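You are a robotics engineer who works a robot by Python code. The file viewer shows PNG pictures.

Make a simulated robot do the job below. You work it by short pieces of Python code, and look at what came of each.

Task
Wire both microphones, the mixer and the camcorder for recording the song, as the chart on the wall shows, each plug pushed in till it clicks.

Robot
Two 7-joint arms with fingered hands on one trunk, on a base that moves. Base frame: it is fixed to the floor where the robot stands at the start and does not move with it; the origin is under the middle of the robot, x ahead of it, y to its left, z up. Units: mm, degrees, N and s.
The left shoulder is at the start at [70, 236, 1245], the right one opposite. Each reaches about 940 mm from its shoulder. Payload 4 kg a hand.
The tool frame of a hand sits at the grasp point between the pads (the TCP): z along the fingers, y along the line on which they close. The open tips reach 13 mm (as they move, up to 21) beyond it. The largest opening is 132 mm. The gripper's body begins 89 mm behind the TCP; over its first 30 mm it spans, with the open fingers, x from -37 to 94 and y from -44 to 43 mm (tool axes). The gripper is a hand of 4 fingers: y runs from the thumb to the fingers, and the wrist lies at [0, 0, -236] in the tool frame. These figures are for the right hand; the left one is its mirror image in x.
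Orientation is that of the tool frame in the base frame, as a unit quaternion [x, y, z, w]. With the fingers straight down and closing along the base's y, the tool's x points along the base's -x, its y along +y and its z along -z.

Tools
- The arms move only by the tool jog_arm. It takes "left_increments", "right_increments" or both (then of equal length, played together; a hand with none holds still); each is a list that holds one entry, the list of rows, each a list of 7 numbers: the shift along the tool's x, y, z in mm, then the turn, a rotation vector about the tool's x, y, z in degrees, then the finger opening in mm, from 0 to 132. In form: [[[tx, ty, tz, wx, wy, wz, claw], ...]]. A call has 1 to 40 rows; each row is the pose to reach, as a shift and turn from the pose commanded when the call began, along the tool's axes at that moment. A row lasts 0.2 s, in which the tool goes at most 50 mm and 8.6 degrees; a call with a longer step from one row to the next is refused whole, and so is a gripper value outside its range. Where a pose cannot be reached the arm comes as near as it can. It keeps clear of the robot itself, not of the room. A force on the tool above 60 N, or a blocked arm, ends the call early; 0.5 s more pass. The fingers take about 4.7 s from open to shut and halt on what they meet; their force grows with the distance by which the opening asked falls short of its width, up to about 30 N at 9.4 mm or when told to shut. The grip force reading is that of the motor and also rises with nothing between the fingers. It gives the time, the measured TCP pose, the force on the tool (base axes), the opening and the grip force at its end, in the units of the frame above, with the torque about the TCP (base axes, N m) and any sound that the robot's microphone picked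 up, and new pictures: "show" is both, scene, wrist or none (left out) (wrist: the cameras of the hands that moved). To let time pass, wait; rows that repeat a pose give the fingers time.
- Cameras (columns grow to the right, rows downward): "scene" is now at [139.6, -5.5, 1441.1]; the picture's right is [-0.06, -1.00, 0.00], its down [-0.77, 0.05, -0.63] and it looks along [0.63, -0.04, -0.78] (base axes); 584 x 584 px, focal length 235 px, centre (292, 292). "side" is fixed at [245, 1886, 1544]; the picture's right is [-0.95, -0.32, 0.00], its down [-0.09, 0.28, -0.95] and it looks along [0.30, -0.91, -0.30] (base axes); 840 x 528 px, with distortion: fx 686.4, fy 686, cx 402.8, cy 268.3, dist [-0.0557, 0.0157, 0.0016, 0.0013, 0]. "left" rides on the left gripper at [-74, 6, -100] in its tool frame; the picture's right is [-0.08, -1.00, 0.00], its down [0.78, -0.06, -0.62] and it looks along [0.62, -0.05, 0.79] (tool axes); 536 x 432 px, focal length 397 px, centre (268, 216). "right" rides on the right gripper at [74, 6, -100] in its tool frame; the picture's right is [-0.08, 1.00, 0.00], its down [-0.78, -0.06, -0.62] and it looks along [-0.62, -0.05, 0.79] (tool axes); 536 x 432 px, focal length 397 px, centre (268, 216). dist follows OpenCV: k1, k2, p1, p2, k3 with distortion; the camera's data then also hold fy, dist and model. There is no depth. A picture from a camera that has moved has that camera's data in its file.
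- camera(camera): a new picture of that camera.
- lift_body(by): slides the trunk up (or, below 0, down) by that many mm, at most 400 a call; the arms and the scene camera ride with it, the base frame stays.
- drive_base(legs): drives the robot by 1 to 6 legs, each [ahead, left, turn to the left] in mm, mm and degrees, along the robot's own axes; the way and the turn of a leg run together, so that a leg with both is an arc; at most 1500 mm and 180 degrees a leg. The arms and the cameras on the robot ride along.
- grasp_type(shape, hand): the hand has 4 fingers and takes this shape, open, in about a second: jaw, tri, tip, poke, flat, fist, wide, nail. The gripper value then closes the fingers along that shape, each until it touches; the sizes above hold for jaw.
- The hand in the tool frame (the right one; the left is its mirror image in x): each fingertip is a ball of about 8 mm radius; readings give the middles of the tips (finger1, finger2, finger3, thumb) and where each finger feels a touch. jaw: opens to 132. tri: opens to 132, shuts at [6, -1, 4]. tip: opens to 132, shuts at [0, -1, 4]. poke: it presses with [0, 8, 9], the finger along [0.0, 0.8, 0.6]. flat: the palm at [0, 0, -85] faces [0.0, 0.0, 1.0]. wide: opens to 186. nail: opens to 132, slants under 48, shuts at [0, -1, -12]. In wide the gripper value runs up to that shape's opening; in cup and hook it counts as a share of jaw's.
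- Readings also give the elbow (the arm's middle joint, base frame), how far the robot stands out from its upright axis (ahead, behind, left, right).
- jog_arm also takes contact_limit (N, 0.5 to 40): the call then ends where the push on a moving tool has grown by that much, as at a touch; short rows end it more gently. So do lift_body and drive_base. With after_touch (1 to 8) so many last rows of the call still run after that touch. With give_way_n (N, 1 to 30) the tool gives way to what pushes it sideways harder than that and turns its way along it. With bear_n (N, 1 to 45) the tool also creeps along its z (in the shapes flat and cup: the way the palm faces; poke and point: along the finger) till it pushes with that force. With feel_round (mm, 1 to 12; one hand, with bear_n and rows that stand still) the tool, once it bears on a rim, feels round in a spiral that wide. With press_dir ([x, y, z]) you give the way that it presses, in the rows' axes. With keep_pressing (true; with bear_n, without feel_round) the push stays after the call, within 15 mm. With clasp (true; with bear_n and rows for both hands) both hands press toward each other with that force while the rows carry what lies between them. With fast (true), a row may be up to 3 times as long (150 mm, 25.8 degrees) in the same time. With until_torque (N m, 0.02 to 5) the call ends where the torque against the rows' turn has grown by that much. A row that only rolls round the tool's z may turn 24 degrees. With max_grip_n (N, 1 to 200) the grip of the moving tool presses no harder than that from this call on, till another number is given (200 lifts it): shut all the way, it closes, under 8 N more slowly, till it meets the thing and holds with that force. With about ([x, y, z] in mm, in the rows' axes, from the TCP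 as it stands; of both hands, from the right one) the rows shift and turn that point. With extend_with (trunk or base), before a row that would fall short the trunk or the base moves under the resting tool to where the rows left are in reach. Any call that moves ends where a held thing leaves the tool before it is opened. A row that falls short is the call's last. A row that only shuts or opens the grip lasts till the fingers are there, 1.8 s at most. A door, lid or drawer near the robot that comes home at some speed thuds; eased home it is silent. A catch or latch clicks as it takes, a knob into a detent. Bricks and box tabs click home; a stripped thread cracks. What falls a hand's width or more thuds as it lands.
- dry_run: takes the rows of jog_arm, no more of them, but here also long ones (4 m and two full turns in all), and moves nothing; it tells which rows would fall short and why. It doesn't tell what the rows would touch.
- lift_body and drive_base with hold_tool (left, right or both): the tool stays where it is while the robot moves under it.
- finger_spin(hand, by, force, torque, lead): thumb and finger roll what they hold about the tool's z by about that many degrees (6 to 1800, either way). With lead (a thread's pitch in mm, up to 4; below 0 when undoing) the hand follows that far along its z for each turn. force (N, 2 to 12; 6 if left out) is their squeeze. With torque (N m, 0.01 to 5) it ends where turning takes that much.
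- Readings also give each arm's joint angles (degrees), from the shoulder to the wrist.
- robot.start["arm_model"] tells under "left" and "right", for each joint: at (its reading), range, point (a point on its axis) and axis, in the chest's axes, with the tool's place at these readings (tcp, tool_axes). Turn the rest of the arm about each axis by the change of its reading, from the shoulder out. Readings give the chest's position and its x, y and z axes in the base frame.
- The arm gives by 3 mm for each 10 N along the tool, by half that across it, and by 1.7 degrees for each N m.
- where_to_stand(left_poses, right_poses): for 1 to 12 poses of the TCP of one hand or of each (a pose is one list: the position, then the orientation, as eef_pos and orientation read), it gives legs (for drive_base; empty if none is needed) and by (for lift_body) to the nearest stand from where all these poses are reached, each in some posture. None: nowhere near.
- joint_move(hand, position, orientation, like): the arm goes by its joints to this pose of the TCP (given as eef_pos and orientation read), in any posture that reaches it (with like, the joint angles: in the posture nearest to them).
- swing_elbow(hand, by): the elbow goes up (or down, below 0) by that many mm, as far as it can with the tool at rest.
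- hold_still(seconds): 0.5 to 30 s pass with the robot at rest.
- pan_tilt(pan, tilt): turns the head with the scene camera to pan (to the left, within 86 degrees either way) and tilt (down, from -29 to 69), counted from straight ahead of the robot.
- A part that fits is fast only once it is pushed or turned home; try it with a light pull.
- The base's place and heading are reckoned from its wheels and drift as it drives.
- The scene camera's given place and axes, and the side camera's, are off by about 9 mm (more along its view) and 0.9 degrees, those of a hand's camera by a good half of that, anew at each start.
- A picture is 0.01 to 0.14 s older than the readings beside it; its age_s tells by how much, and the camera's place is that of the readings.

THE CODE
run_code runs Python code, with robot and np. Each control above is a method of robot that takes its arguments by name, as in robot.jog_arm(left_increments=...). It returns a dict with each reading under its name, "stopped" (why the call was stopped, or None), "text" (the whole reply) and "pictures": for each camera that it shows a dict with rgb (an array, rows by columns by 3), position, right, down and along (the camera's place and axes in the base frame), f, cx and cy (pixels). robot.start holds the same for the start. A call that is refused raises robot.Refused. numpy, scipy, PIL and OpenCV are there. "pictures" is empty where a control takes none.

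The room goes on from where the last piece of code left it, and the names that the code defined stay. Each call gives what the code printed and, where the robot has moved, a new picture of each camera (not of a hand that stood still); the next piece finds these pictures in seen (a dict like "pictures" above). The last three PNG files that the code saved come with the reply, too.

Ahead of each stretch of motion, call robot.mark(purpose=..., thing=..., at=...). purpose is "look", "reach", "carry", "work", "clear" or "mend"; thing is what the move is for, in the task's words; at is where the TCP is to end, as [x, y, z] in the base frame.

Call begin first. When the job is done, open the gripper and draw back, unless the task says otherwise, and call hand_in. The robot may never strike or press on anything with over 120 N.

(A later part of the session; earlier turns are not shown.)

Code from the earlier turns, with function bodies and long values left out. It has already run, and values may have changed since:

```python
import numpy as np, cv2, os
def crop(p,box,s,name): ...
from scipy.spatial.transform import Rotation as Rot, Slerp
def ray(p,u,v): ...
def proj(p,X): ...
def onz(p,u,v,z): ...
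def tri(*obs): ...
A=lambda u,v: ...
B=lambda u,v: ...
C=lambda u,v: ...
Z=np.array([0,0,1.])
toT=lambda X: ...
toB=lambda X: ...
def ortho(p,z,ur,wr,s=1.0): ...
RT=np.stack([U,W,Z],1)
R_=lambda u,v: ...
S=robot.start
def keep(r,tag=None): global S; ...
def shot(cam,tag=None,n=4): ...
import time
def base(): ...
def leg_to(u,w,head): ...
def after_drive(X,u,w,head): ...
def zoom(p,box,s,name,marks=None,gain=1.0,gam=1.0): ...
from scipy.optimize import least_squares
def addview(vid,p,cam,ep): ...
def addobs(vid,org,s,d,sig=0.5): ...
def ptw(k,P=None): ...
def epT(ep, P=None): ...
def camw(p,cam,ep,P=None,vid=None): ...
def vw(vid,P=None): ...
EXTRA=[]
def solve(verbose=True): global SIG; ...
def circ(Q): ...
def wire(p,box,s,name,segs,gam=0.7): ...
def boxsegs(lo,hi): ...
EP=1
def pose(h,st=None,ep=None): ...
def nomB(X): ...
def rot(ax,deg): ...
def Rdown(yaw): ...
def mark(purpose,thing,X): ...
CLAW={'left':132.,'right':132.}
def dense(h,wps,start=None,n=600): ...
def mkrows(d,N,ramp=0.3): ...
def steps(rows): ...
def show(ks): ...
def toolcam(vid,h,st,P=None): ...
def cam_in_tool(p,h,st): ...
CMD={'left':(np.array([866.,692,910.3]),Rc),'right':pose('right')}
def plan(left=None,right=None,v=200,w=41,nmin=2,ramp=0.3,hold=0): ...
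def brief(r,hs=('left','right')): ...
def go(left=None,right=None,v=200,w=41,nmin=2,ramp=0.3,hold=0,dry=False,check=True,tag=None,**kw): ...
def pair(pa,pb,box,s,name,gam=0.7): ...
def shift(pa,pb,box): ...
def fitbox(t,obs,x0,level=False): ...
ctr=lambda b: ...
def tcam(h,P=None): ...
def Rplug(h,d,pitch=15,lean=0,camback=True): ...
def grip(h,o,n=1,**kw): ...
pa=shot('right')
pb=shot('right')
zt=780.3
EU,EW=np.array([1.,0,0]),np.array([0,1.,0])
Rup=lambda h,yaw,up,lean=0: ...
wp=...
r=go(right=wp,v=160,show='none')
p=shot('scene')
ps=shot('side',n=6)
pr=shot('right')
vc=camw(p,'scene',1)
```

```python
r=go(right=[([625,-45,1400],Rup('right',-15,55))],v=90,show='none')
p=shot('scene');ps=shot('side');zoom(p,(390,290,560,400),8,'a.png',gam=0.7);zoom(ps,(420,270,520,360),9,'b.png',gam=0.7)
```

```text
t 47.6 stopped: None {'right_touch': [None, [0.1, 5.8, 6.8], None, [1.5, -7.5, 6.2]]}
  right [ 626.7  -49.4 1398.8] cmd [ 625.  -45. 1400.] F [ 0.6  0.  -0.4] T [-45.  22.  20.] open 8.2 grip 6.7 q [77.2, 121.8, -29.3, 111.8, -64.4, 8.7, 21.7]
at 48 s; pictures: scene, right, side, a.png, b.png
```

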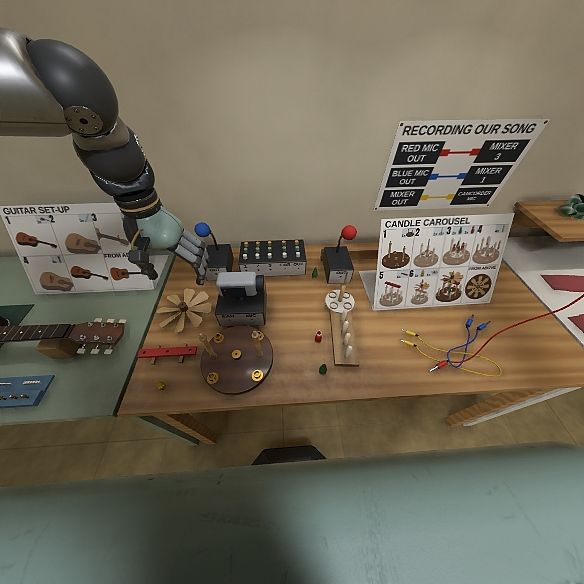

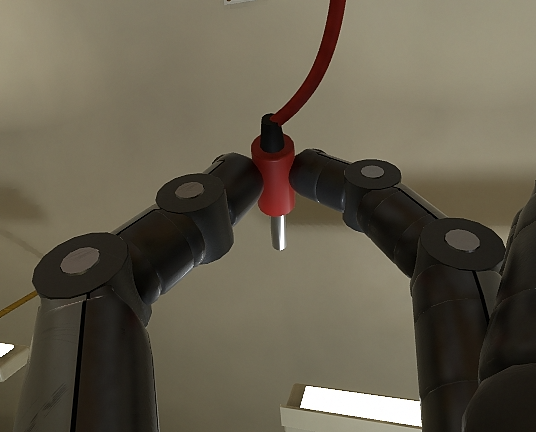

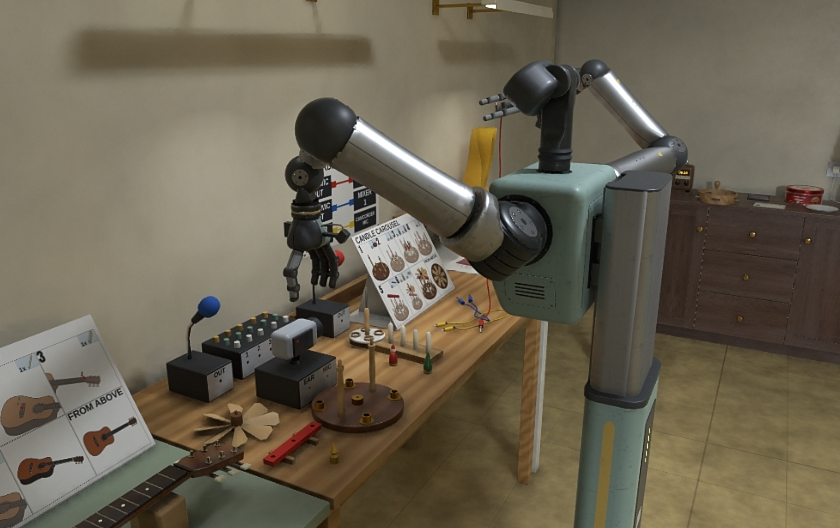

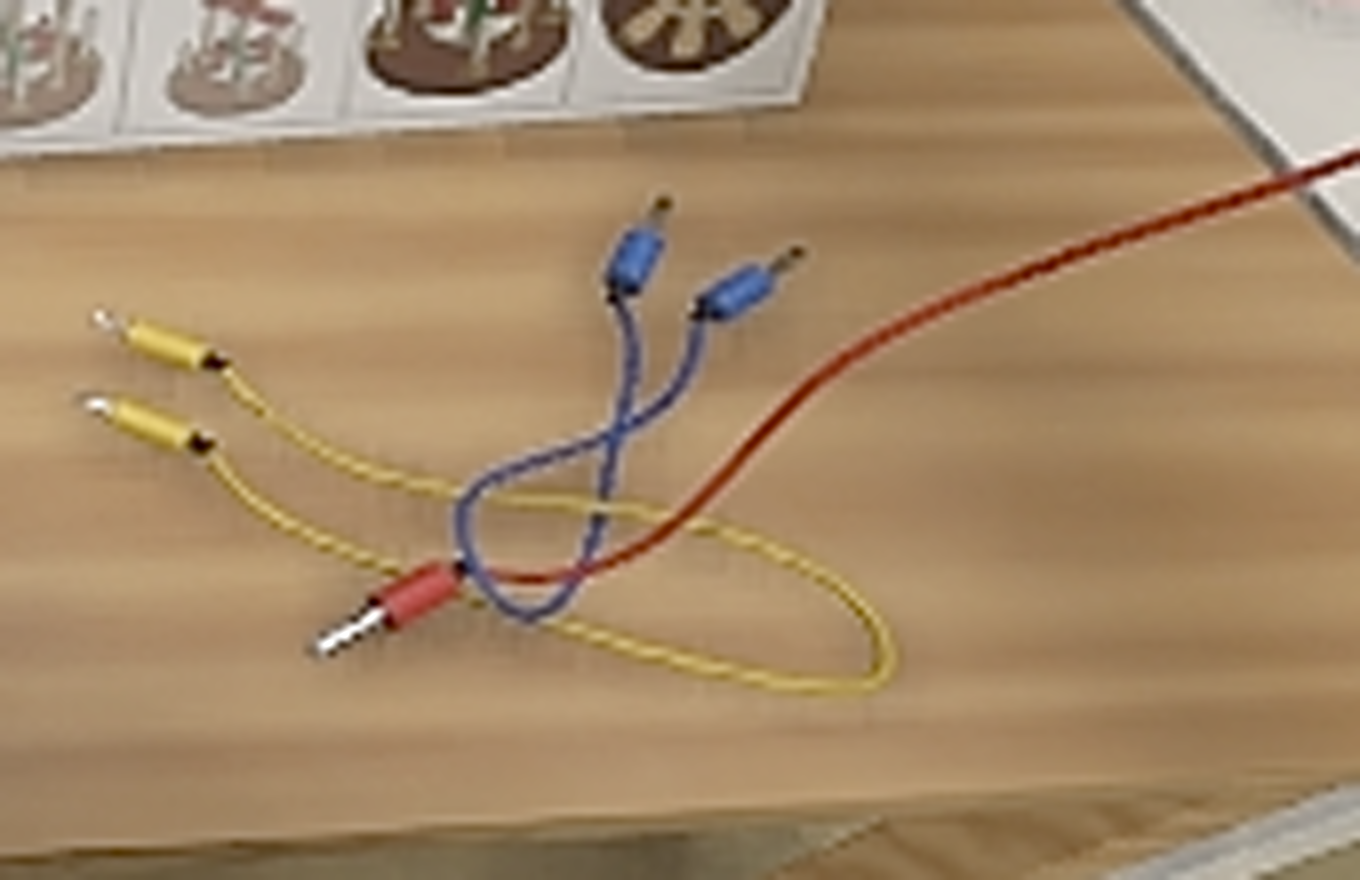

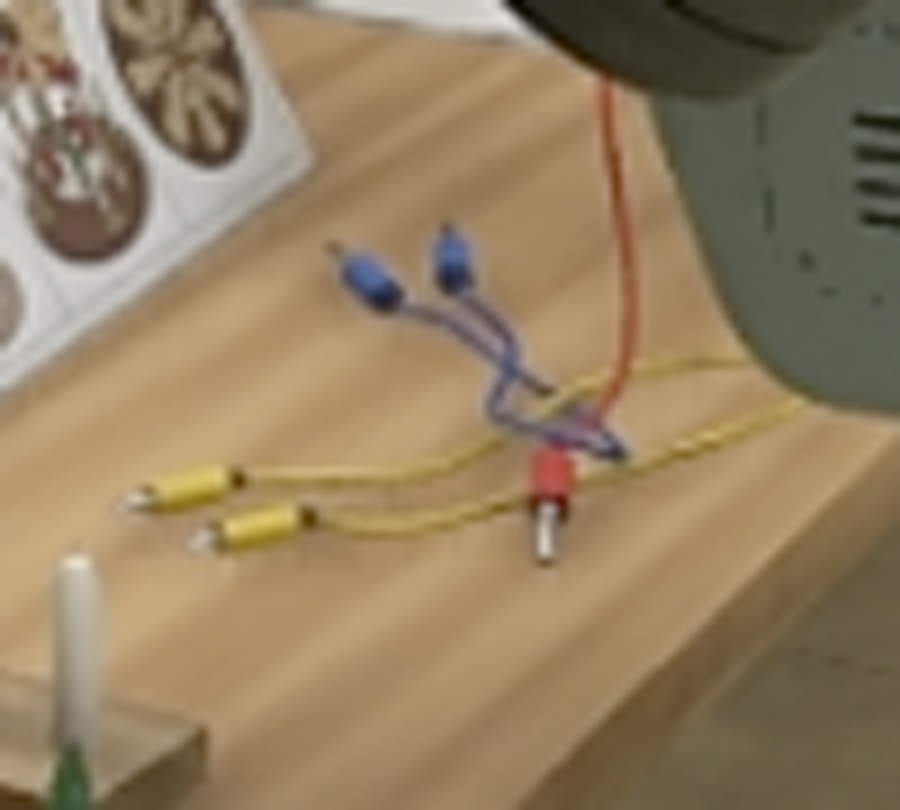

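```python
mark('carry','red lead',[625,0,1530])
r=go(right=[([625,-5,1470],Rup('right',-12,62)),([625,0,1530],Rup('right',-10,68))],v=80,show='none')
p=shot('scene',n=1);ps=shot('side',n=1);zoom(p,(390,290,560,400),8,'a.png',gam=0.7);zoom(ps,(420,270,520,360),9,'b.png',gam=0.7)
```

```text
t 50.4 stopped: None {'right_touch': [None, [0.6, 5.2, 6.9], None, [1.5, -7.3, 5.2]]}
  right [ 626.8   -5.9 1527.8] cmd [ 625.    0. 1530.] F [0.6 0.8 0.9] T [ 12.  -8. -20.] open 8.2 grip 6.6 q [68.1, 119.4, -9.4, 106.9, -61.7, 10.3, 24.7]
at 50 s; pictures: scene, right, side, a.png, b.png
```

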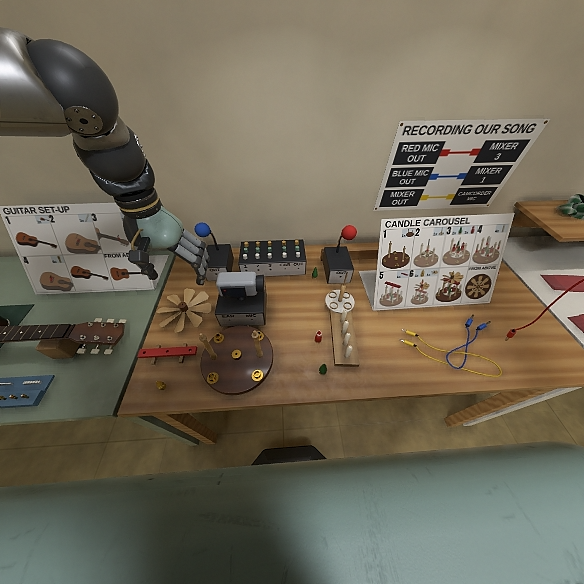

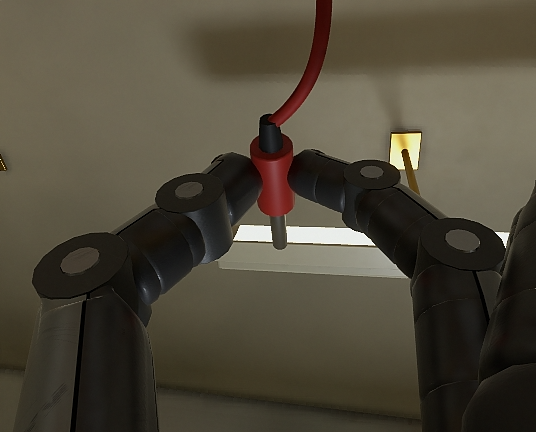

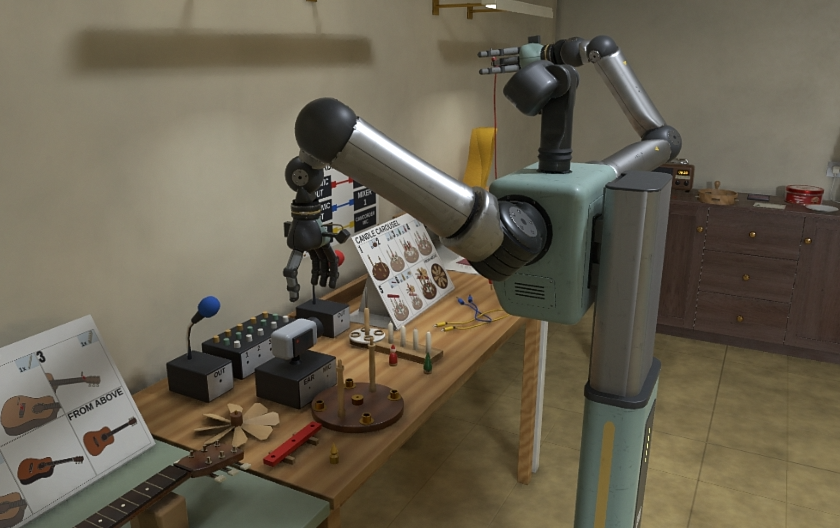

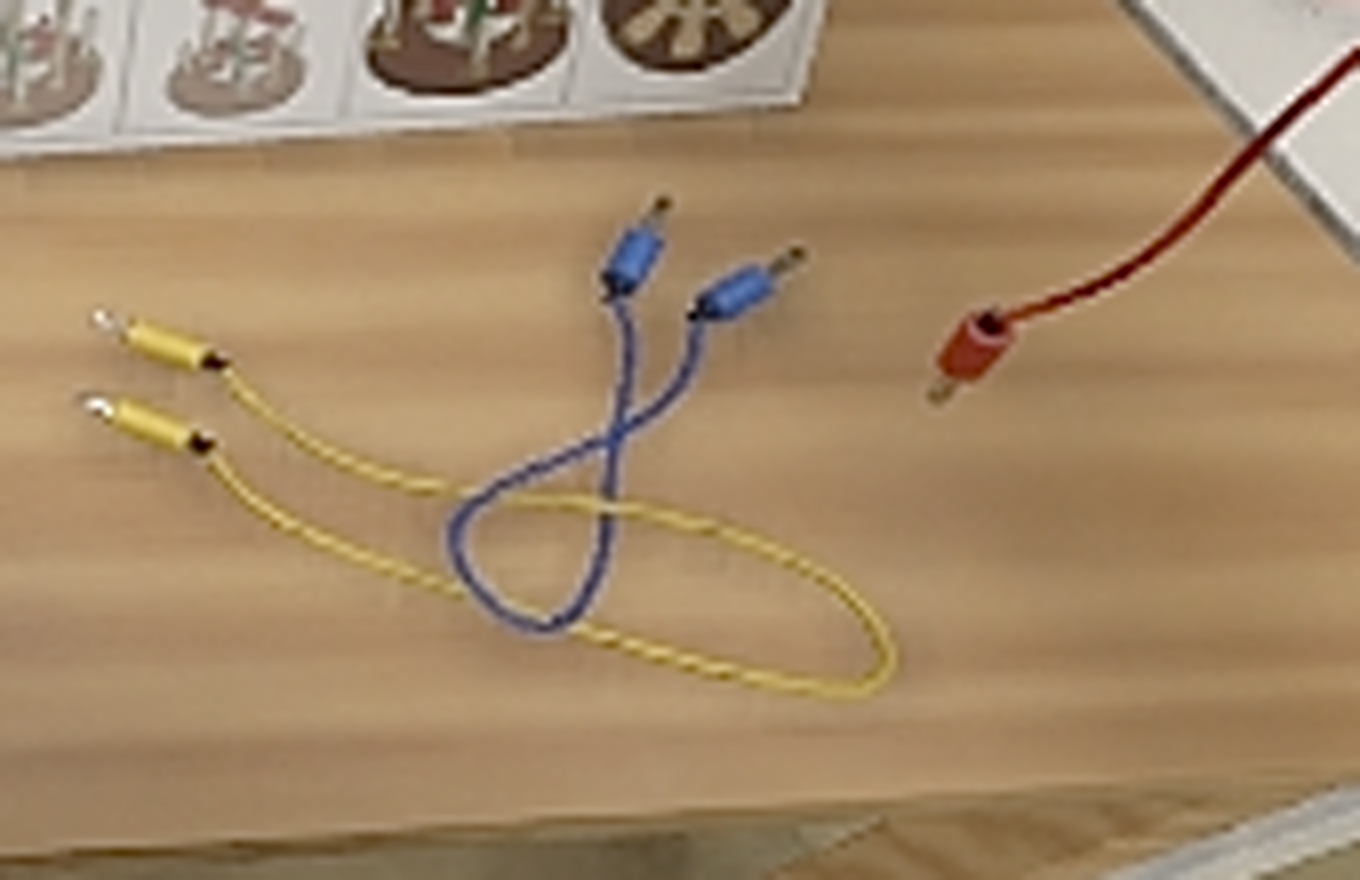

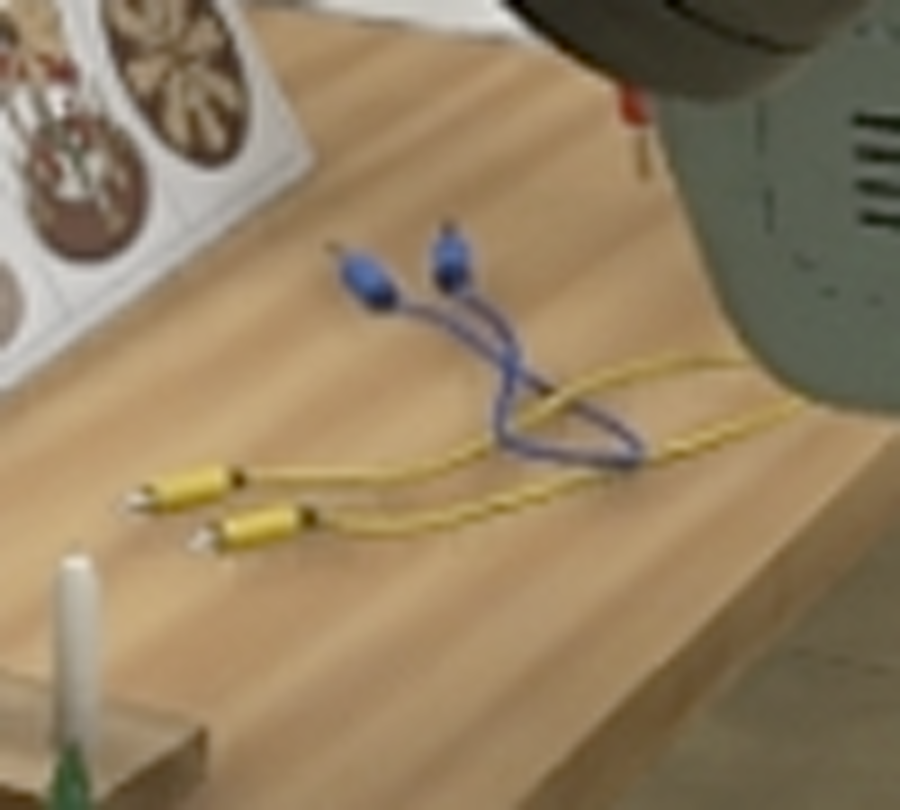

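```python
vr=camw(seen['right'],'right',1)
print('lamp rays at u=950,1000,1190');
for q in[(300,228),(300,245),(300,270),(405,150)]:
    o,dd=ray(vr,*q);print(q,[ (o+dd*(u-o[0])/dd[0]).round() for u in(850,950,1190)])
o,dd=ray(vw('side'),436,6);print(o+dd*(1190-o[0])/dd[0]);o,dd=ray(vw('side'),495,7);print([(o+dd*(w-o[1])/dd[1]).round() for w in(-400,-600)])
print('tip',tri((camw(p,'scene',1),390+935/8,290+398/8),(vw('side'),420+643/9,270+178/9)))
def redblob(p,box):
    x0,y0,x1,y1=box;a=p['rgb'][y0:y1,x0:x1].astype(int);m=((a[...,0]>1.9*a[...,1])&(a[...,0]>70)).astype(np.uint8)
    m=cv2.erode(m,np.ones((4,4),np.uint8));ys,xs=np.nonzero(m);return (round(xs.mean()+x0,1),round(ys.mean()+y0,1)) if len(xs) else None
t0=time.time()
for i in range(8):
    rr=robot.camera(camera='scene');print(round(time.time()-t0,2),redblob(rr['pictures']['scene'],(470,310,545,370)));time.sleep(0.15)
```

```text
lamp rays at u=950,1000,1190
(300, 228) [array([ 850.,  -33., 1688.]), array([ 950.,  -48., 1753.]), array([1190.,  -86., 1908.])]
(300, 245) [array([ 850.,  -34., 1709.]), array([ 950.,  -50., 1780.]), array([1190.,  -88., 1950.])]
(300, 270) [array([ 850.,  -35., 1742.]), array([ 950.,  -52., 1823.]), array([1190.,  -91., 2017.])]
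(405, 150) [array([ 850.,   62., 1606.]), array([ 950.,   74., 1646.]), array([1190.,  104., 1742.])]
[1190.  -759.6 1751.2]
[array([ 796., -400., 1713.]), array([ 873., -600., 1728.])]
tip (array([646.5, -69. , 832.3]), array([0., 0.]))
10.17 (np.float64(497.3), np.float64(340.3))
12.14 (np.float64(496.7), np.float64(340.3))
13.78 (np.float64(496.2), np.float64(340.2))
15.43 (np.float64(496.0), np.float64(340.2))
17.17 (np.float64(495.8), np.float64(340.5))
19.08 (np.float64(495.7), np.float64(340.7))
21.05 (np.float64(495.0), np.float64(341.0))
23.02 (np.float64(494.8), np.float64(340.8))
at 54 s; pictures: none, as the robot has not moved
```

```python
wp=[([650,130,1590],Rup('right',5,68)),([700,390,1595],Rup('right',25,68)),([790,530,1585],Rup('right',25,65)),([925,556,1505],Rup('right',20,60))]
a=go(right=wp,v=200,dry=True);print(len(a['right_increments'][0]))
mark('carry','red lead',[925,556,1505])
r=go(right=wp,v=200,ramp=0.33,show='none')
p=shot('scene',n=1);ps=shot('side',n=1);zoom(p,(220,200,380,400),6,'a.png',gam=0.7);zoom(ps,(270,250,420,400),7,'b.png',gam=0.7)
```

```text
['right hand would fall short: row 19, 20, 21, 22, 23, 24 (row 19: joint 2 at its end (1 is at the shoulder); short by 15.0 mm and 1.0 degrees; another posture of the arm reaches the last pose; with extend_with the robot looks for a place from which the rows are in reach)']
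24
Traceback (most recent call last):
  File "code34", line 5, in <module>
    r=go(right=wp,v=200,ramp=0.33,show='none')
  File "code13", line 24, in go
    if 'every row is in reach' not in t: raise RuntimeError(t)
                                         ^^^^^^^^^^^^^^^^^^^^^
RuntimeError: right hand would fall short: row 20, 21, 22, 23, 24, 25 (row 20: joint 2 at its end (1 is at the shoulder); short by 29.0 mm and 1.0 degrees; another posture of the arm reaches the last pose; with extend_with the robot looks for a place from which the rows are in reach)
right fingertips at the last pose, as now bent (base frame): [[990.0, 466.0, 1483.0], [1015.0, 392.0, 1503.0], [1002.0, 468.0, 1528.0], [1018.0, 367.0, 1504.0]]
at 55 s; pictures: scene, side
```

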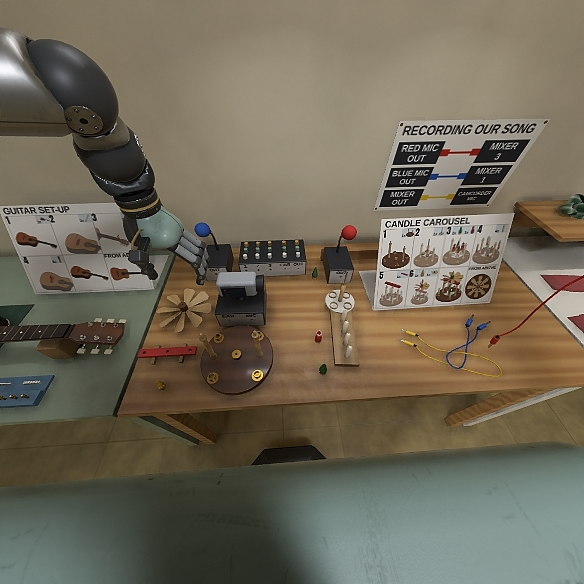

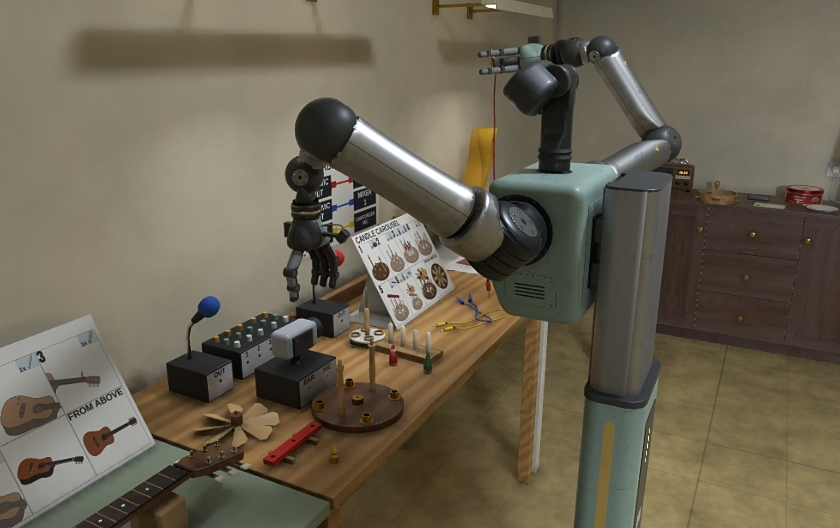

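```python
AM=robot.start['arm_model']
def fk(h,q):
    m=AM[h];R=np.eye(3);t=np.zeros(3);pts=[];axs=[]
    for i in range(7):
        a=np.array(m['axis'][i]);a/=np.linalg.norm(a);p=np.array(m['point'][i]);pts.append(R@p+t);axs.append(R@a)
        Ri=Rot.from_rotvec(a*np.radians(q[i]-m['at'][i])).as_matrix();t=t+R@(p-Ri@p);R=R@Ri
    return R@np.array(m['tcp'])+t,R@np.array(m['tool_axes']).T,np.array(pts),np.array(axs)
def chest():
    Re,te=epT(EP);return Re@toT(S['chest position'])+te,Re@RT.T@np.array(S['chest axes']).T
cp,cR=chest();f=fk('right',S['right_joint angles']);print(cp,cp+cR@f[0],pose('right')[0],(cp+f[2]@cR.T)[[1,3,5]].tolist())
def drywp(h,wps):
    p0,R0=CMD[h];rows=[]
    d=dense(h,wps,CMD[h]);rows=mkrows(d,40,0.001)
    return [l for l in robot.dry_run(**{h+'_increments':[rows.tolist()]})['text'].split('\n') if 'fingertips' not in l]
tail=[([860,553,1410],Rup('right',15,50)),([640,535,1190],Rup('right',10,20)),([620,590,1085],Rup('right',0,10)),([800,560,920],Rup('right',0,0,-25))]
for name,wp in {
 'A':[([720,20,1540],Rup('right',30,60)),([720,230,1585],Rup('right',50,62)),([715,400,1590],Rup('right',50,62)),([790,530,1580],Rup('right',40,60)),([925,556,1505],Rup('right',25,58))],
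 'B':[([660,130,1560],Rup('right',35,65,-30)),([700,390,1590],Rup('right',45,65,-45)),([790,530,1580],Rup('right',40,62,-40)),([925,556,1505],Rup('right',25,58,-30))],
 'C':[([660,130,1550],Rup('right',45,65)),([690,300,1585],Rup('right',60,65)),([710,410,1590],Rup('right',60,65)),([790,530,1580],Rup('right',50,62)),([925,556,1505],Rup('right',30,58))],
 }.items(): print(name,drywp('right',wp),drywp('right',wp+tail))
```

```text
[ 229.9  582.9 1243.2] [ 621.7   -3.3 1530.5] [ 626.8   -5.9 1527.8] [[296.6051645703621, 348.02700475738396, 1243.423384413283], [155.7254883054485, 41.99970236698414, 1333.5886475879024], [391.0120615641446, 38.79761014404528, 1559.6763117811722]]
A ['right hand would fall short: row 38, 39, 40 (row 38: joint 2 at its end (1 is at the shoulder); short by 23.0 mm and 2.0 degrees; another posture of the arm reaches the last pose; with extend_with the robot looks for a place from which the rows are in reach)'] ['right hand would fall short: row 20, 21, 22, 23, 24, 25, 26, 27, 28, 29, 30, 31, 32, 33, 34, 35, 36, 37, 38, 39, 40 (row 20: joint 2 at its end (1 is at the shoulder); short by 42.0 mm and 4.0 degrees; another posture of the arm reaches the last pose; with extend_with the robot looks for a place from which the rows are in reach)']
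B ['every row is in reach'] ['right hand would fall short: row 24, 25, 26, 27, 28, 29, 30, 31, 32, 33, 34, 35, 36, 37, 38, 39, 40 (row 24: joint 2 at its end (1 is at the shoulder); short by 31.0 mm and 9.0 degrees; another posture of the arm reaches the last pose; with extend_with the robot looks for a place from which the rows are in reach)']
C ['right hand would fall short: row 39, 40 (row 39: joint 2 at its end (1 is at the shoulder); short by 11.0 mm and 1.0 degrees; another posture of the arm reaches the last pose; with extend_with the robot looks for a place from which the rows are in reach)'] ['right hand would fall short: row 20, 21, 22, 23, 24, 25, 26, 27, 28, 29, 30, 31, 32, 33, 34, 35, 36, 37, 38, 39, 40 (row 20: joint 2 at its end (1 is at the shoulder); short by 34.0 mm and 5.0 degrees; another posture of the arm reaches the last pose; with extend_with the robot looks for a place from which the rows are in reach)']
at 55 s; pictures: scene, side
```

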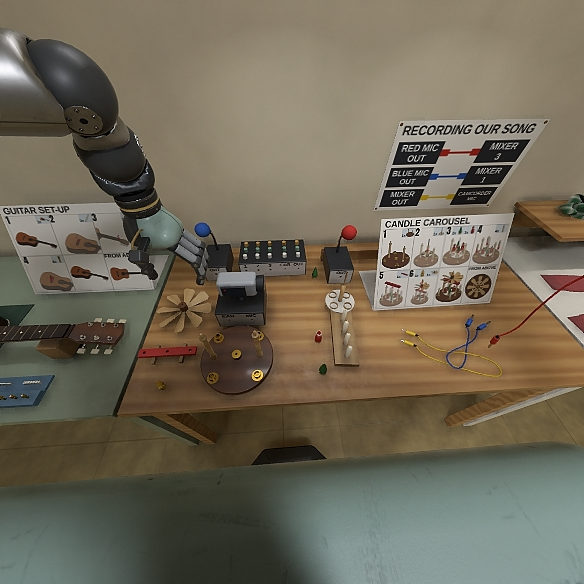

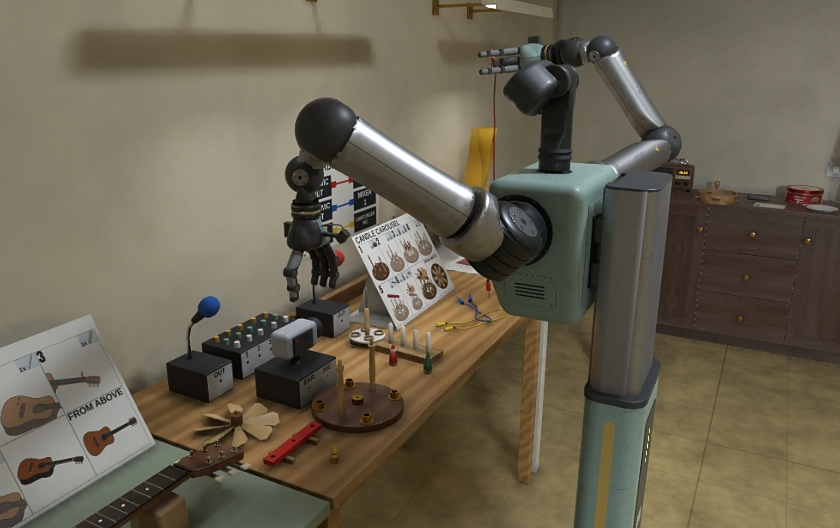

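```python
def ikpos(h,X,q0,wt,R=None,ch=None):
    cp,cR=ch or chest();lo,hi=np.array(AM[h]['range']).T
    def res(q):
        f=fk(h,q);r=[cp+cR@f[0]-X,(q-q0)*wt]
        if R is not None: r.append(3*Rot.from_matrix(cR@f[1]@R.T).as_rotvec(degrees=True))
        return np.concatenate(r)
    s=least_squares(res,np.clip(q0,lo+1,hi-1),bounds=(lo,hi));f=fk(h,s.x);return s.x,cp+cR@f[0],cR@f[1]
qn=np.array(S['right_joint angles']);cands={}
for q1,q3 in((80,-15),(90,-20),(70,-10)):
    wp=[];q=qn.copy()
    for X,q2 in(([690,60,1560],100),([720,200,1590],80),([725,390,1595],65),([795,530,1585],45),([925,556,1505],30)):
        q0=q.copy();q0[0]=q1;q0[1]=q2;q,Xs,R=ikpos('right',np.array(X,float),q0,np.array([.1,.2,.03,.03,.1,.1,.1]));wp.append((X,R))
        print(q,R[:,2].round(2).tolist(),R[:,0].round(2).tolist())
    cands[q1]=wp;print(q1,drywp('right',wp),drywp('right',wp+tail))
```

```text
[ 78.9  98.8 -13.3 103.5 -58.8   9.5  24.7] [0.99, 0.14, 0.07] [0.04, 0.18, -0.98]
[ 80.6  79.9  -8.5 106.8 -58.2   9.6  24.7] [0.86, 0.47, 0.18] [0.09, 0.21, -0.97]
[ 86.6  61.1 -18.1 112.5 -50.2   8.   24.7] [0.61, 0.76, 0.23] [0.11, 0.21, -0.97]
[ 89.2  40.5 -30.9 100.7 -43.1   5.8  24.7] [0.43, 0.87, 0.24] [-0.12, 0.32, -0.94]
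[ 81.6  29.3 -32.1  84.3 -41.5   4.8  24.7] [0.49, 0.84, 0.22] [-0.42, 0.45, -0.79]
80 ['every row is in reach'] ['every row is in reach']
[ 88.1  98.1 -22.1 103.9 -58.    9.3  24.7] [0.98, 0.15, 0.09] [0.06, 0.2, -0.98]
[ 90.   80.7 -17.9 106.2 -59.5   9.7  24.7] [0.88, 0.46, 0.15] [0.08, 0.18, -0.98]
[ 93.7  62.1 -23.7 111.1 -53.8   8.7  24.7] [0.64, 0.75, 0.17] [0.1, 0.14, -0.99]
[ 95.3  41.5 -34.6  98.5 -48.    6.8  24.7] [0.46, 0.87, 0.15] [-0.11, 0.23, -0.97]
[ 88.8  30.5 -36.6  80.5 -48.1   6.   24.7] [0.51, 0.86, 0.09] [-0.43, 0.34, -0.84]
90 ['every row is in reach'] ['every row is in reach']
[ 70.   99.6  -4.6 102.8 -60.    9.8  24.7] [0.99, 0.13, 0.04] [0.02, 0.16, -0.99]
[ 71.8  79.   -0.1 107.6 -56.3   9.4  24.7] [0.85, 0.48, 0.22] [0.11, 0.24, -0.96]
[ 80.4  60.2 -14.  114.  -46.1   7.1  24.7] [0.58, 0.76, 0.3] [0.13, 0.28, -0.95]
[ 84.1  39.4 -28.6 102.7 -37.9   4.6  24.7] [0.4, 0.85, 0.33] [-0.12, 0.4, -0.91]
[ 76.1  28.1 -29.9  87.5 -34.7   3.3  24.7] [0.49, 0.81, 0.32] [-0.4, 0.54, -0.74]
70 ['every row is in reach'] ['every row is in reach']
at 55 s; pictures: scene, side
```

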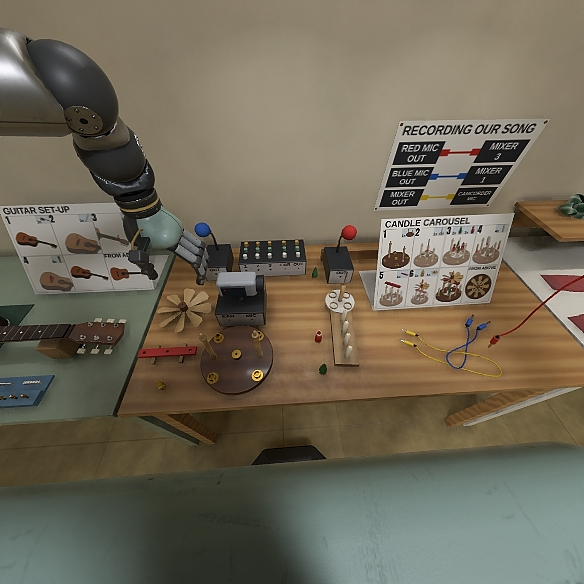

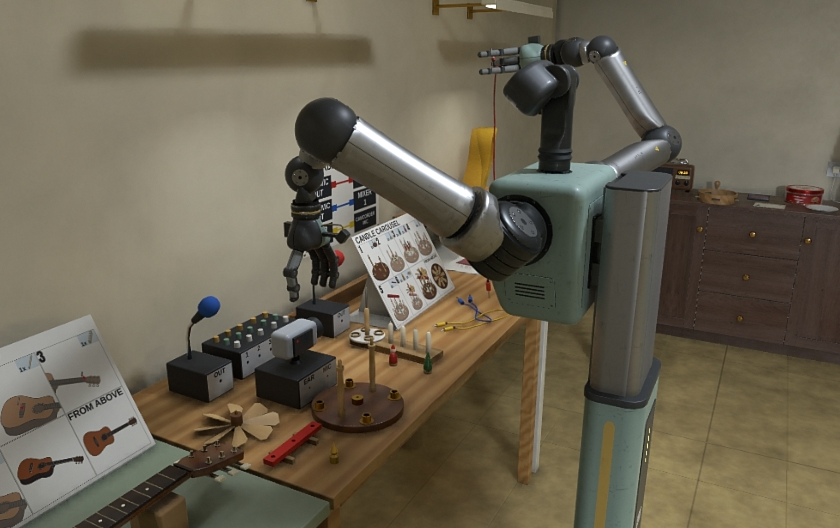

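```python
wp=cands[90]
mark('carry','red lead',[925,556,1505])
r=go(right=wp,v=180,ramp=0.36,show='none')
p=shot('scene',n=1);ps=shot('side',n=1);zoom(p,(220,200,380,400),6,'a.png',gam=0.7);zoom(ps,(270,250,420,400),7,'b.png',gam=0.7)
```

```text
t 61.6 stopped: None {'right_touch': [None, [0.2, 5.9, 6.2], None, [1.1, -7.7, 5.4]]}
  right [ 927.4  551.3 1503.8] cmd [ 925.  556. 1505.] F [ 0.3 -0.4  0. ] T [-12.   8.  30.] open 8.1 grip 15.0 q [-43.1, 140.9, 54.6, 85.9, 17.0, 16.1, 71.2]
at 62 s; pictures: scene, right, side, a.png, b.png
```

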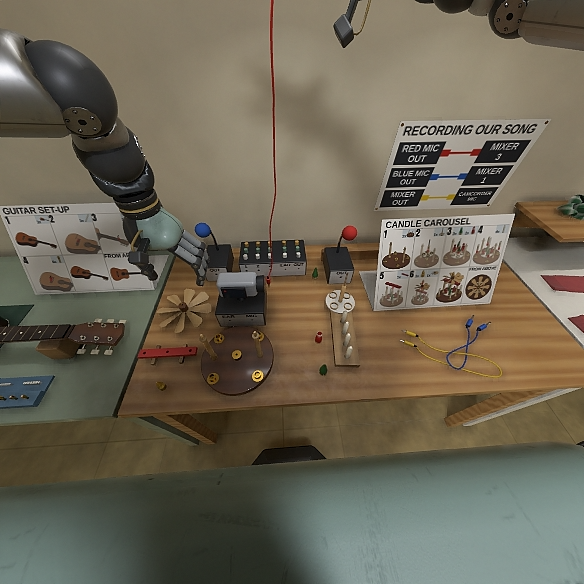

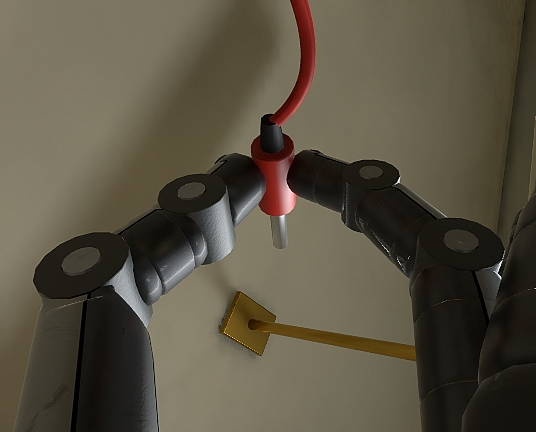

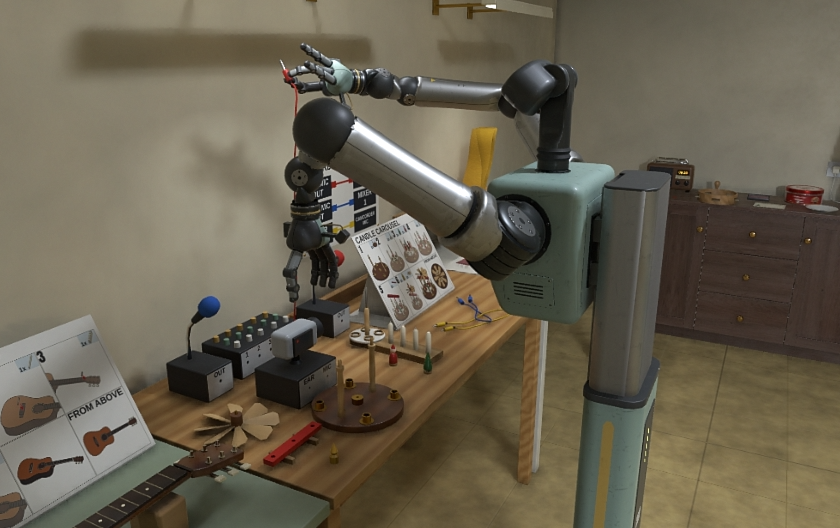

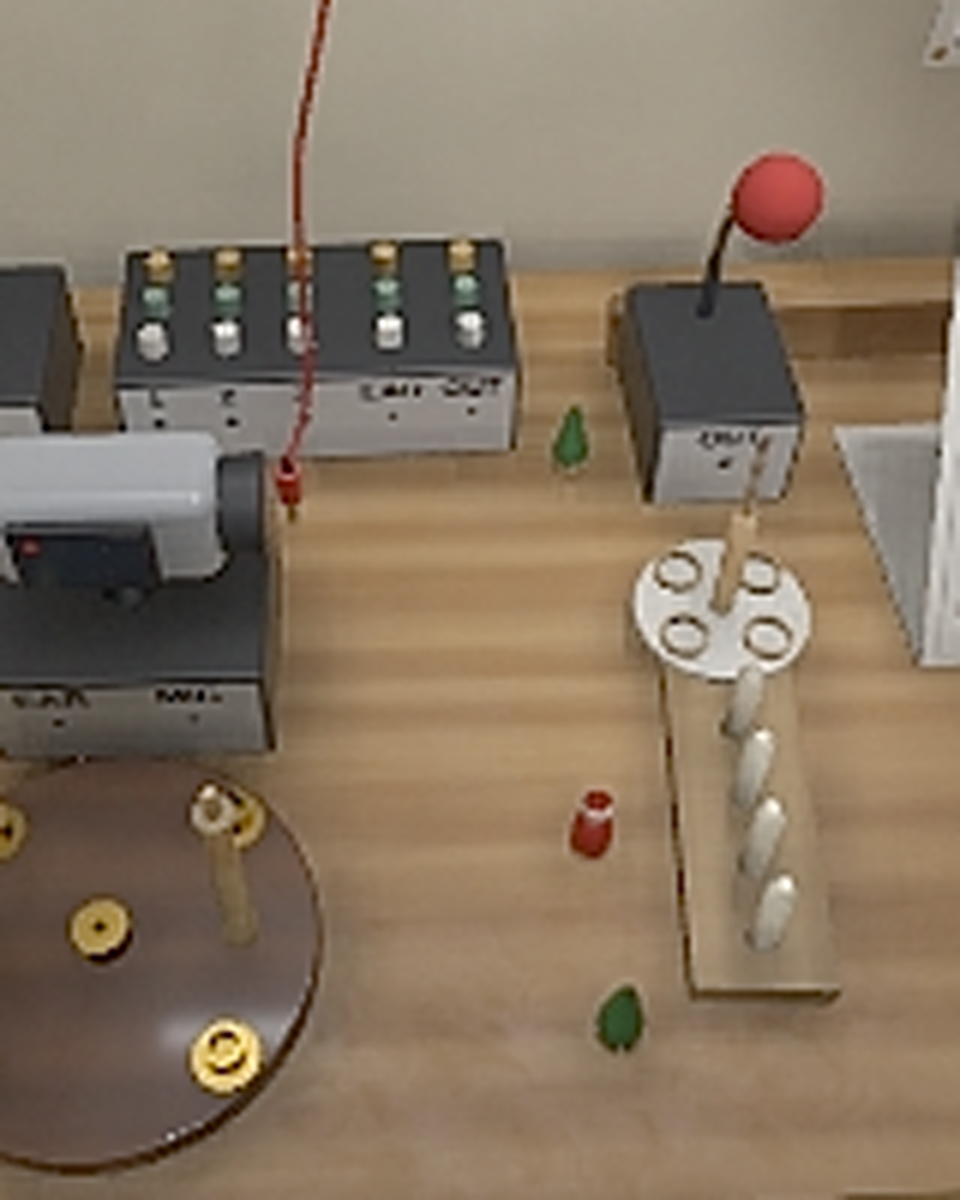

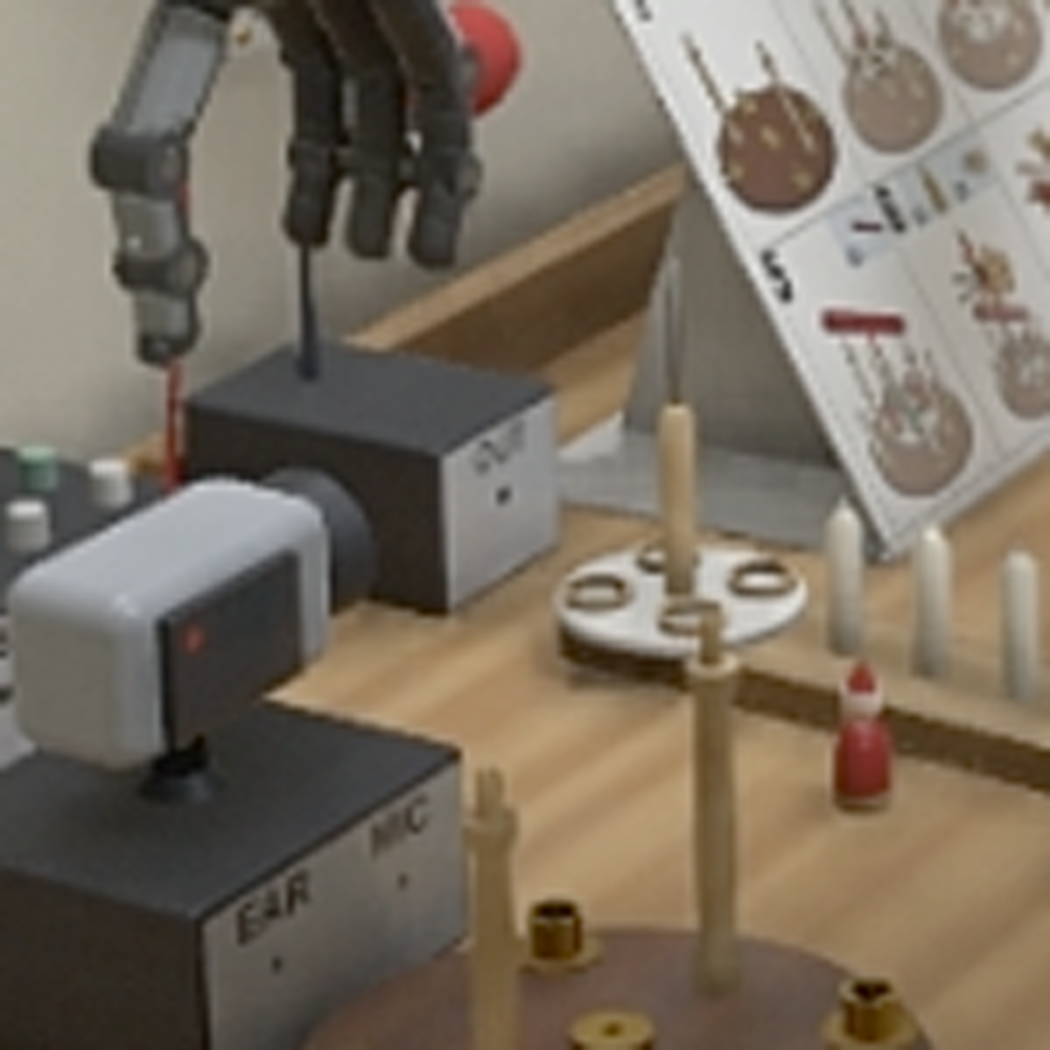

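```python
def redplug(p,box,er=3):
    x0,y0,x1,y1=box;a=p['rgb'][y0:y1,x0:x1].astype(int);m=((a[...,0]>1.9*a[...,1])&(a[...,0]>70)).astype(np.uint8)
    m=cv2.erode(m,np.ones((er,er),np.uint8));ys,xs=np.nonzero(m);return (xs.mean()+x0+.5,ys.mean()+y0+.5) if len(xs) else None
for i in range(7):
    p=robot.camera(camera='scene')['pictures']['scene'];b=redplug(p,(250,255,320,310));print(None if b is None else onz(camw(p,'scene',1),*b,850))
zoom(p,(220,200,380,400),6,'a.png',gam=0.7)
print(drywp('right',tail))
Rn=CMD['right'][1]
print(drywp('right',[([925,535,1475],Rn),([840,535,1410],Rn),([680,520,1260],rot(Z,10)@Rn)]))
```

```text
None
[895.4 588.8 850. ]
[895.4 588.8 850. ]
[895.4 588.8 850. ]
[895.4 588.8 850. ]
[895.4 588.8 850. ]
[895.4 588.8 850. ]
['right hand would fall short: row 9, 10, 11, 12, 13, 14, 15, 16, 17, 18, 19, 20, 21, 22, 23, 24, 25, 26, 27, 28, 29, 30, 31, 32, 33, 34, 35, 36, 37, 38, 39, 40 (row 9: joint 2 at its end (1 is at the shoulder); short by 6.0 mm and 3.0 degrees; another posture of the arm reaches the last pose; with extend_with the robot looks for a place from which the rows are in reach)']
['every row is in reach']
at 65 s; pictures: scene, side, a.png
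```

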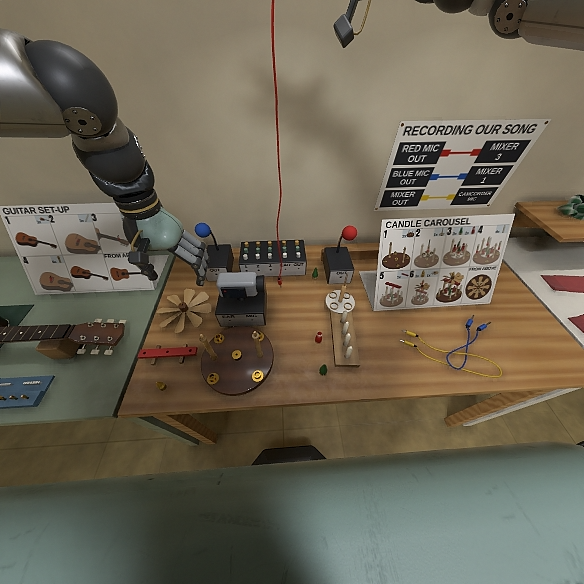

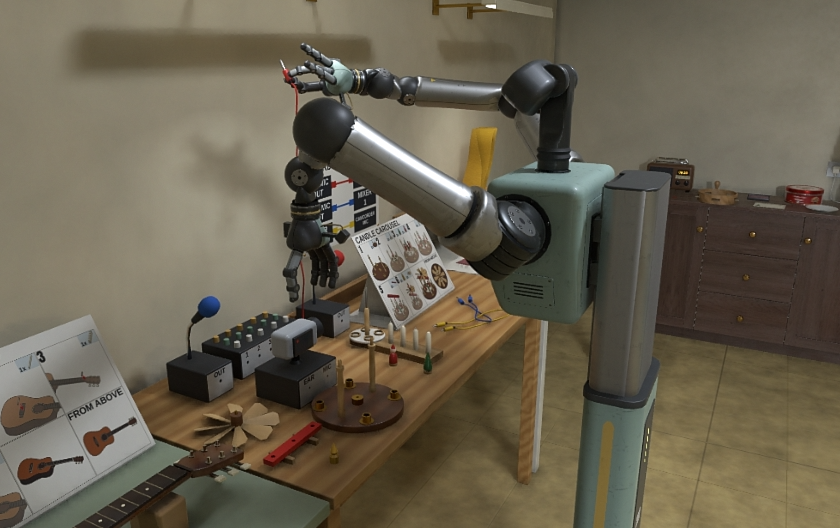

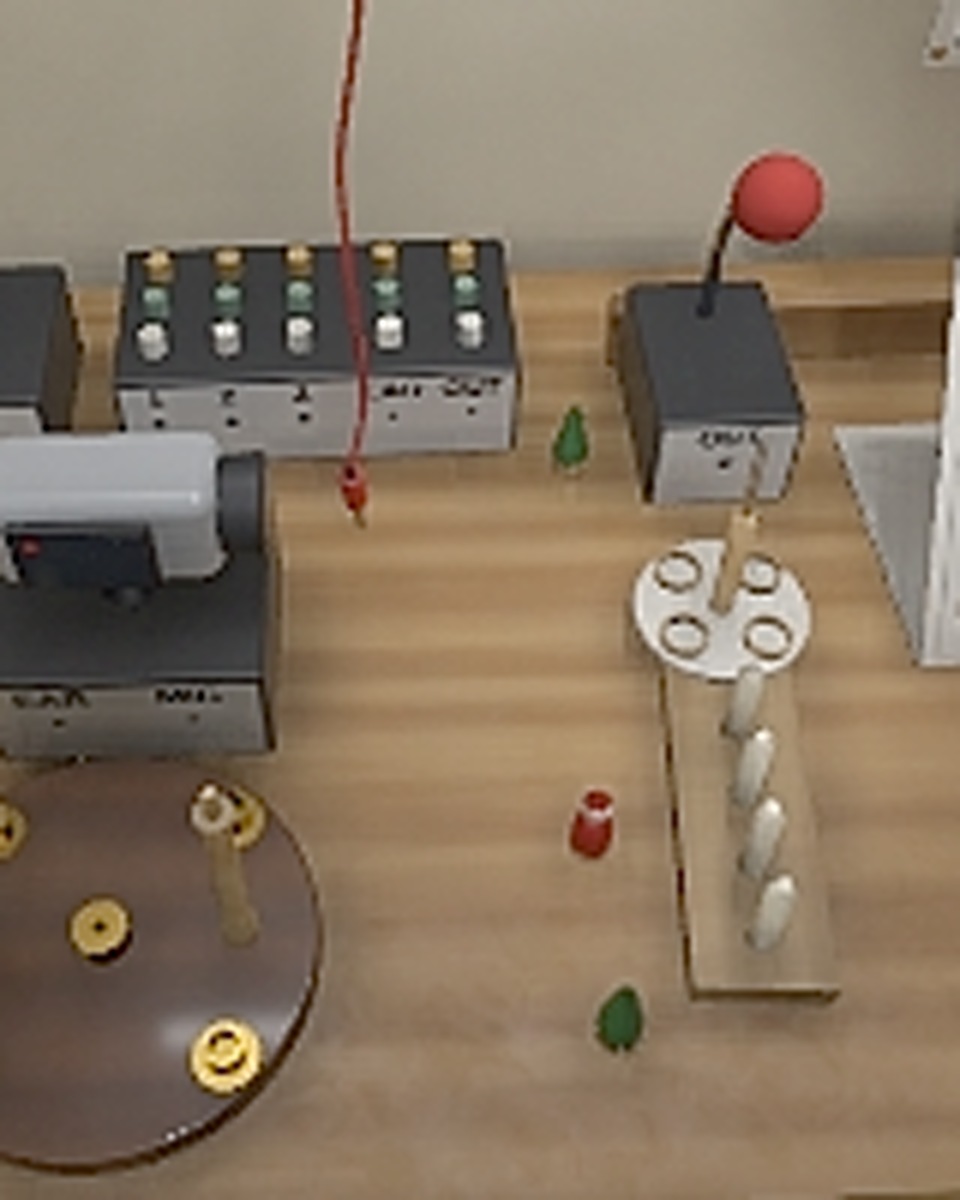

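```python
def chest_at(u,w,head=0,z=1243): return np.array([u,w,z],float),rot(Z,head)
def jpath(h,qa,qb,ch):
    return np.array([ch[0]+ch[1]@fk(h,qa+(qb-qa)*t)[0] for t in np.linspace(0,1,11)])
qn=np.array(S['right_joint angles'])
for bu,bw in((230,583),(340,590)):
  for X,yw in(([640,520,1240],20),([600,530,1200],28)):
    ch=chest_at(bu,bw);R=rot(Z,yw)@Rn
    qa,Xa,Ra=ikpos('right',np.array(X,float),qn,np.full(7,.01),R,ch);best=None
    for q1 in range(20,150,15):
        q0=qa.copy();q0[0]=q1;q0[1]=180-qa[1];q0[2]=qa[2]-(q1-qa[0])
        qb,Xb,Rb=ikpos('right',np.array(X,float),q0,np.array([.3,.01,.01,.01,.01,.01,.01]),R,ch)
        P=jpath('right',qa,qb,ch);dv=np.linalg.norm(P-X,axis=1)
        if best is None or dv.max()<best[0]: best=(dv.max(),qb,P[dv.argmax()]-X)
    print(bu,X,qa,Xa,best)
```

```text
230 [640, 520, 1240] [-50.3 101.8  38.3 138.6  17.7  23.3  30.4] [ 640.  520. 1240.] (np.float64(52.19594543594205), array([ 35. ,  77.8, -36.2, 138.7,  -4.6,  23.5,  27.5]), array([ 20.6, -47.9,  -2.6]))
230 [600, 530, 1200] [-54.4 104.4  33.3 139.   20.7  30.6  23.6] [ 600.  530. 1200.] (np.float64(54.70580274811536), array([ 20.1,  73.1, -25.9, 139.1, -11.4,  30.8,  19.6]), array([ 24.4, -48.4,  -7.2]))
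340 [640, 520, 1240] [-30.4 147.  -20.7 144.   79.2  35.   30. ] [ 664.2  512.6 1236.9] (np.float64(62.001669344735504), array([ 20.1,  90.5, -30. , 144. ,   8.3,  38.2,  26.9]), array([ 45.3, -42.1,  -4.8]))
340 [600, 530, 1200] [-43.5 147.  -16.7 144.   77.4  41.1  18.6] [ 624.6  523.6 1191.5] (np.float64(80.13760544111743), array([ 20.3,  85.4, -39.4, 144. ,   2.6,  44.1,  15. ]), array([ 56.7, -54.7, -14.6]))
at 65 s; pictures: none, as the robot has not moved
```

```python
wp=[([950,533,1490],Rn),([948,532,1470],Rn),([865,530,1415],rot(Z,4)@Rn),([650,515,1220],rot(Z,22)@Rn)]
mark('carry','red lead',[650,515,1220])
r=go(right=wp,v=130,ramp=0.35,show='none')
p=shot('scene',n=1);ps=shot('side',n=1);zoom(p,(220,230,380,430),6,'a.png',gam=0.7);zoom(ps,(290,270,460,420),7,'b.png',gam=0.7)
```

```text
t 70.1 stopped: None {'right_touch': [None, [-0.1, 5.2, 6.4], None, [1.2, -7.2, 5.4]]}
  right [ 651.8  511.7 1220.2] cmd [ 650.  515. 1220.] F [-0.3  1.1  0. ] T [-25.  26.  20.] open 8.2 grip 14.9 q [-46.5, 104.5, 29.0, 135.6, 23.0, 27.5, 29.2]
at 70 s; pictures: scene, right, side, a.png, b.png
```

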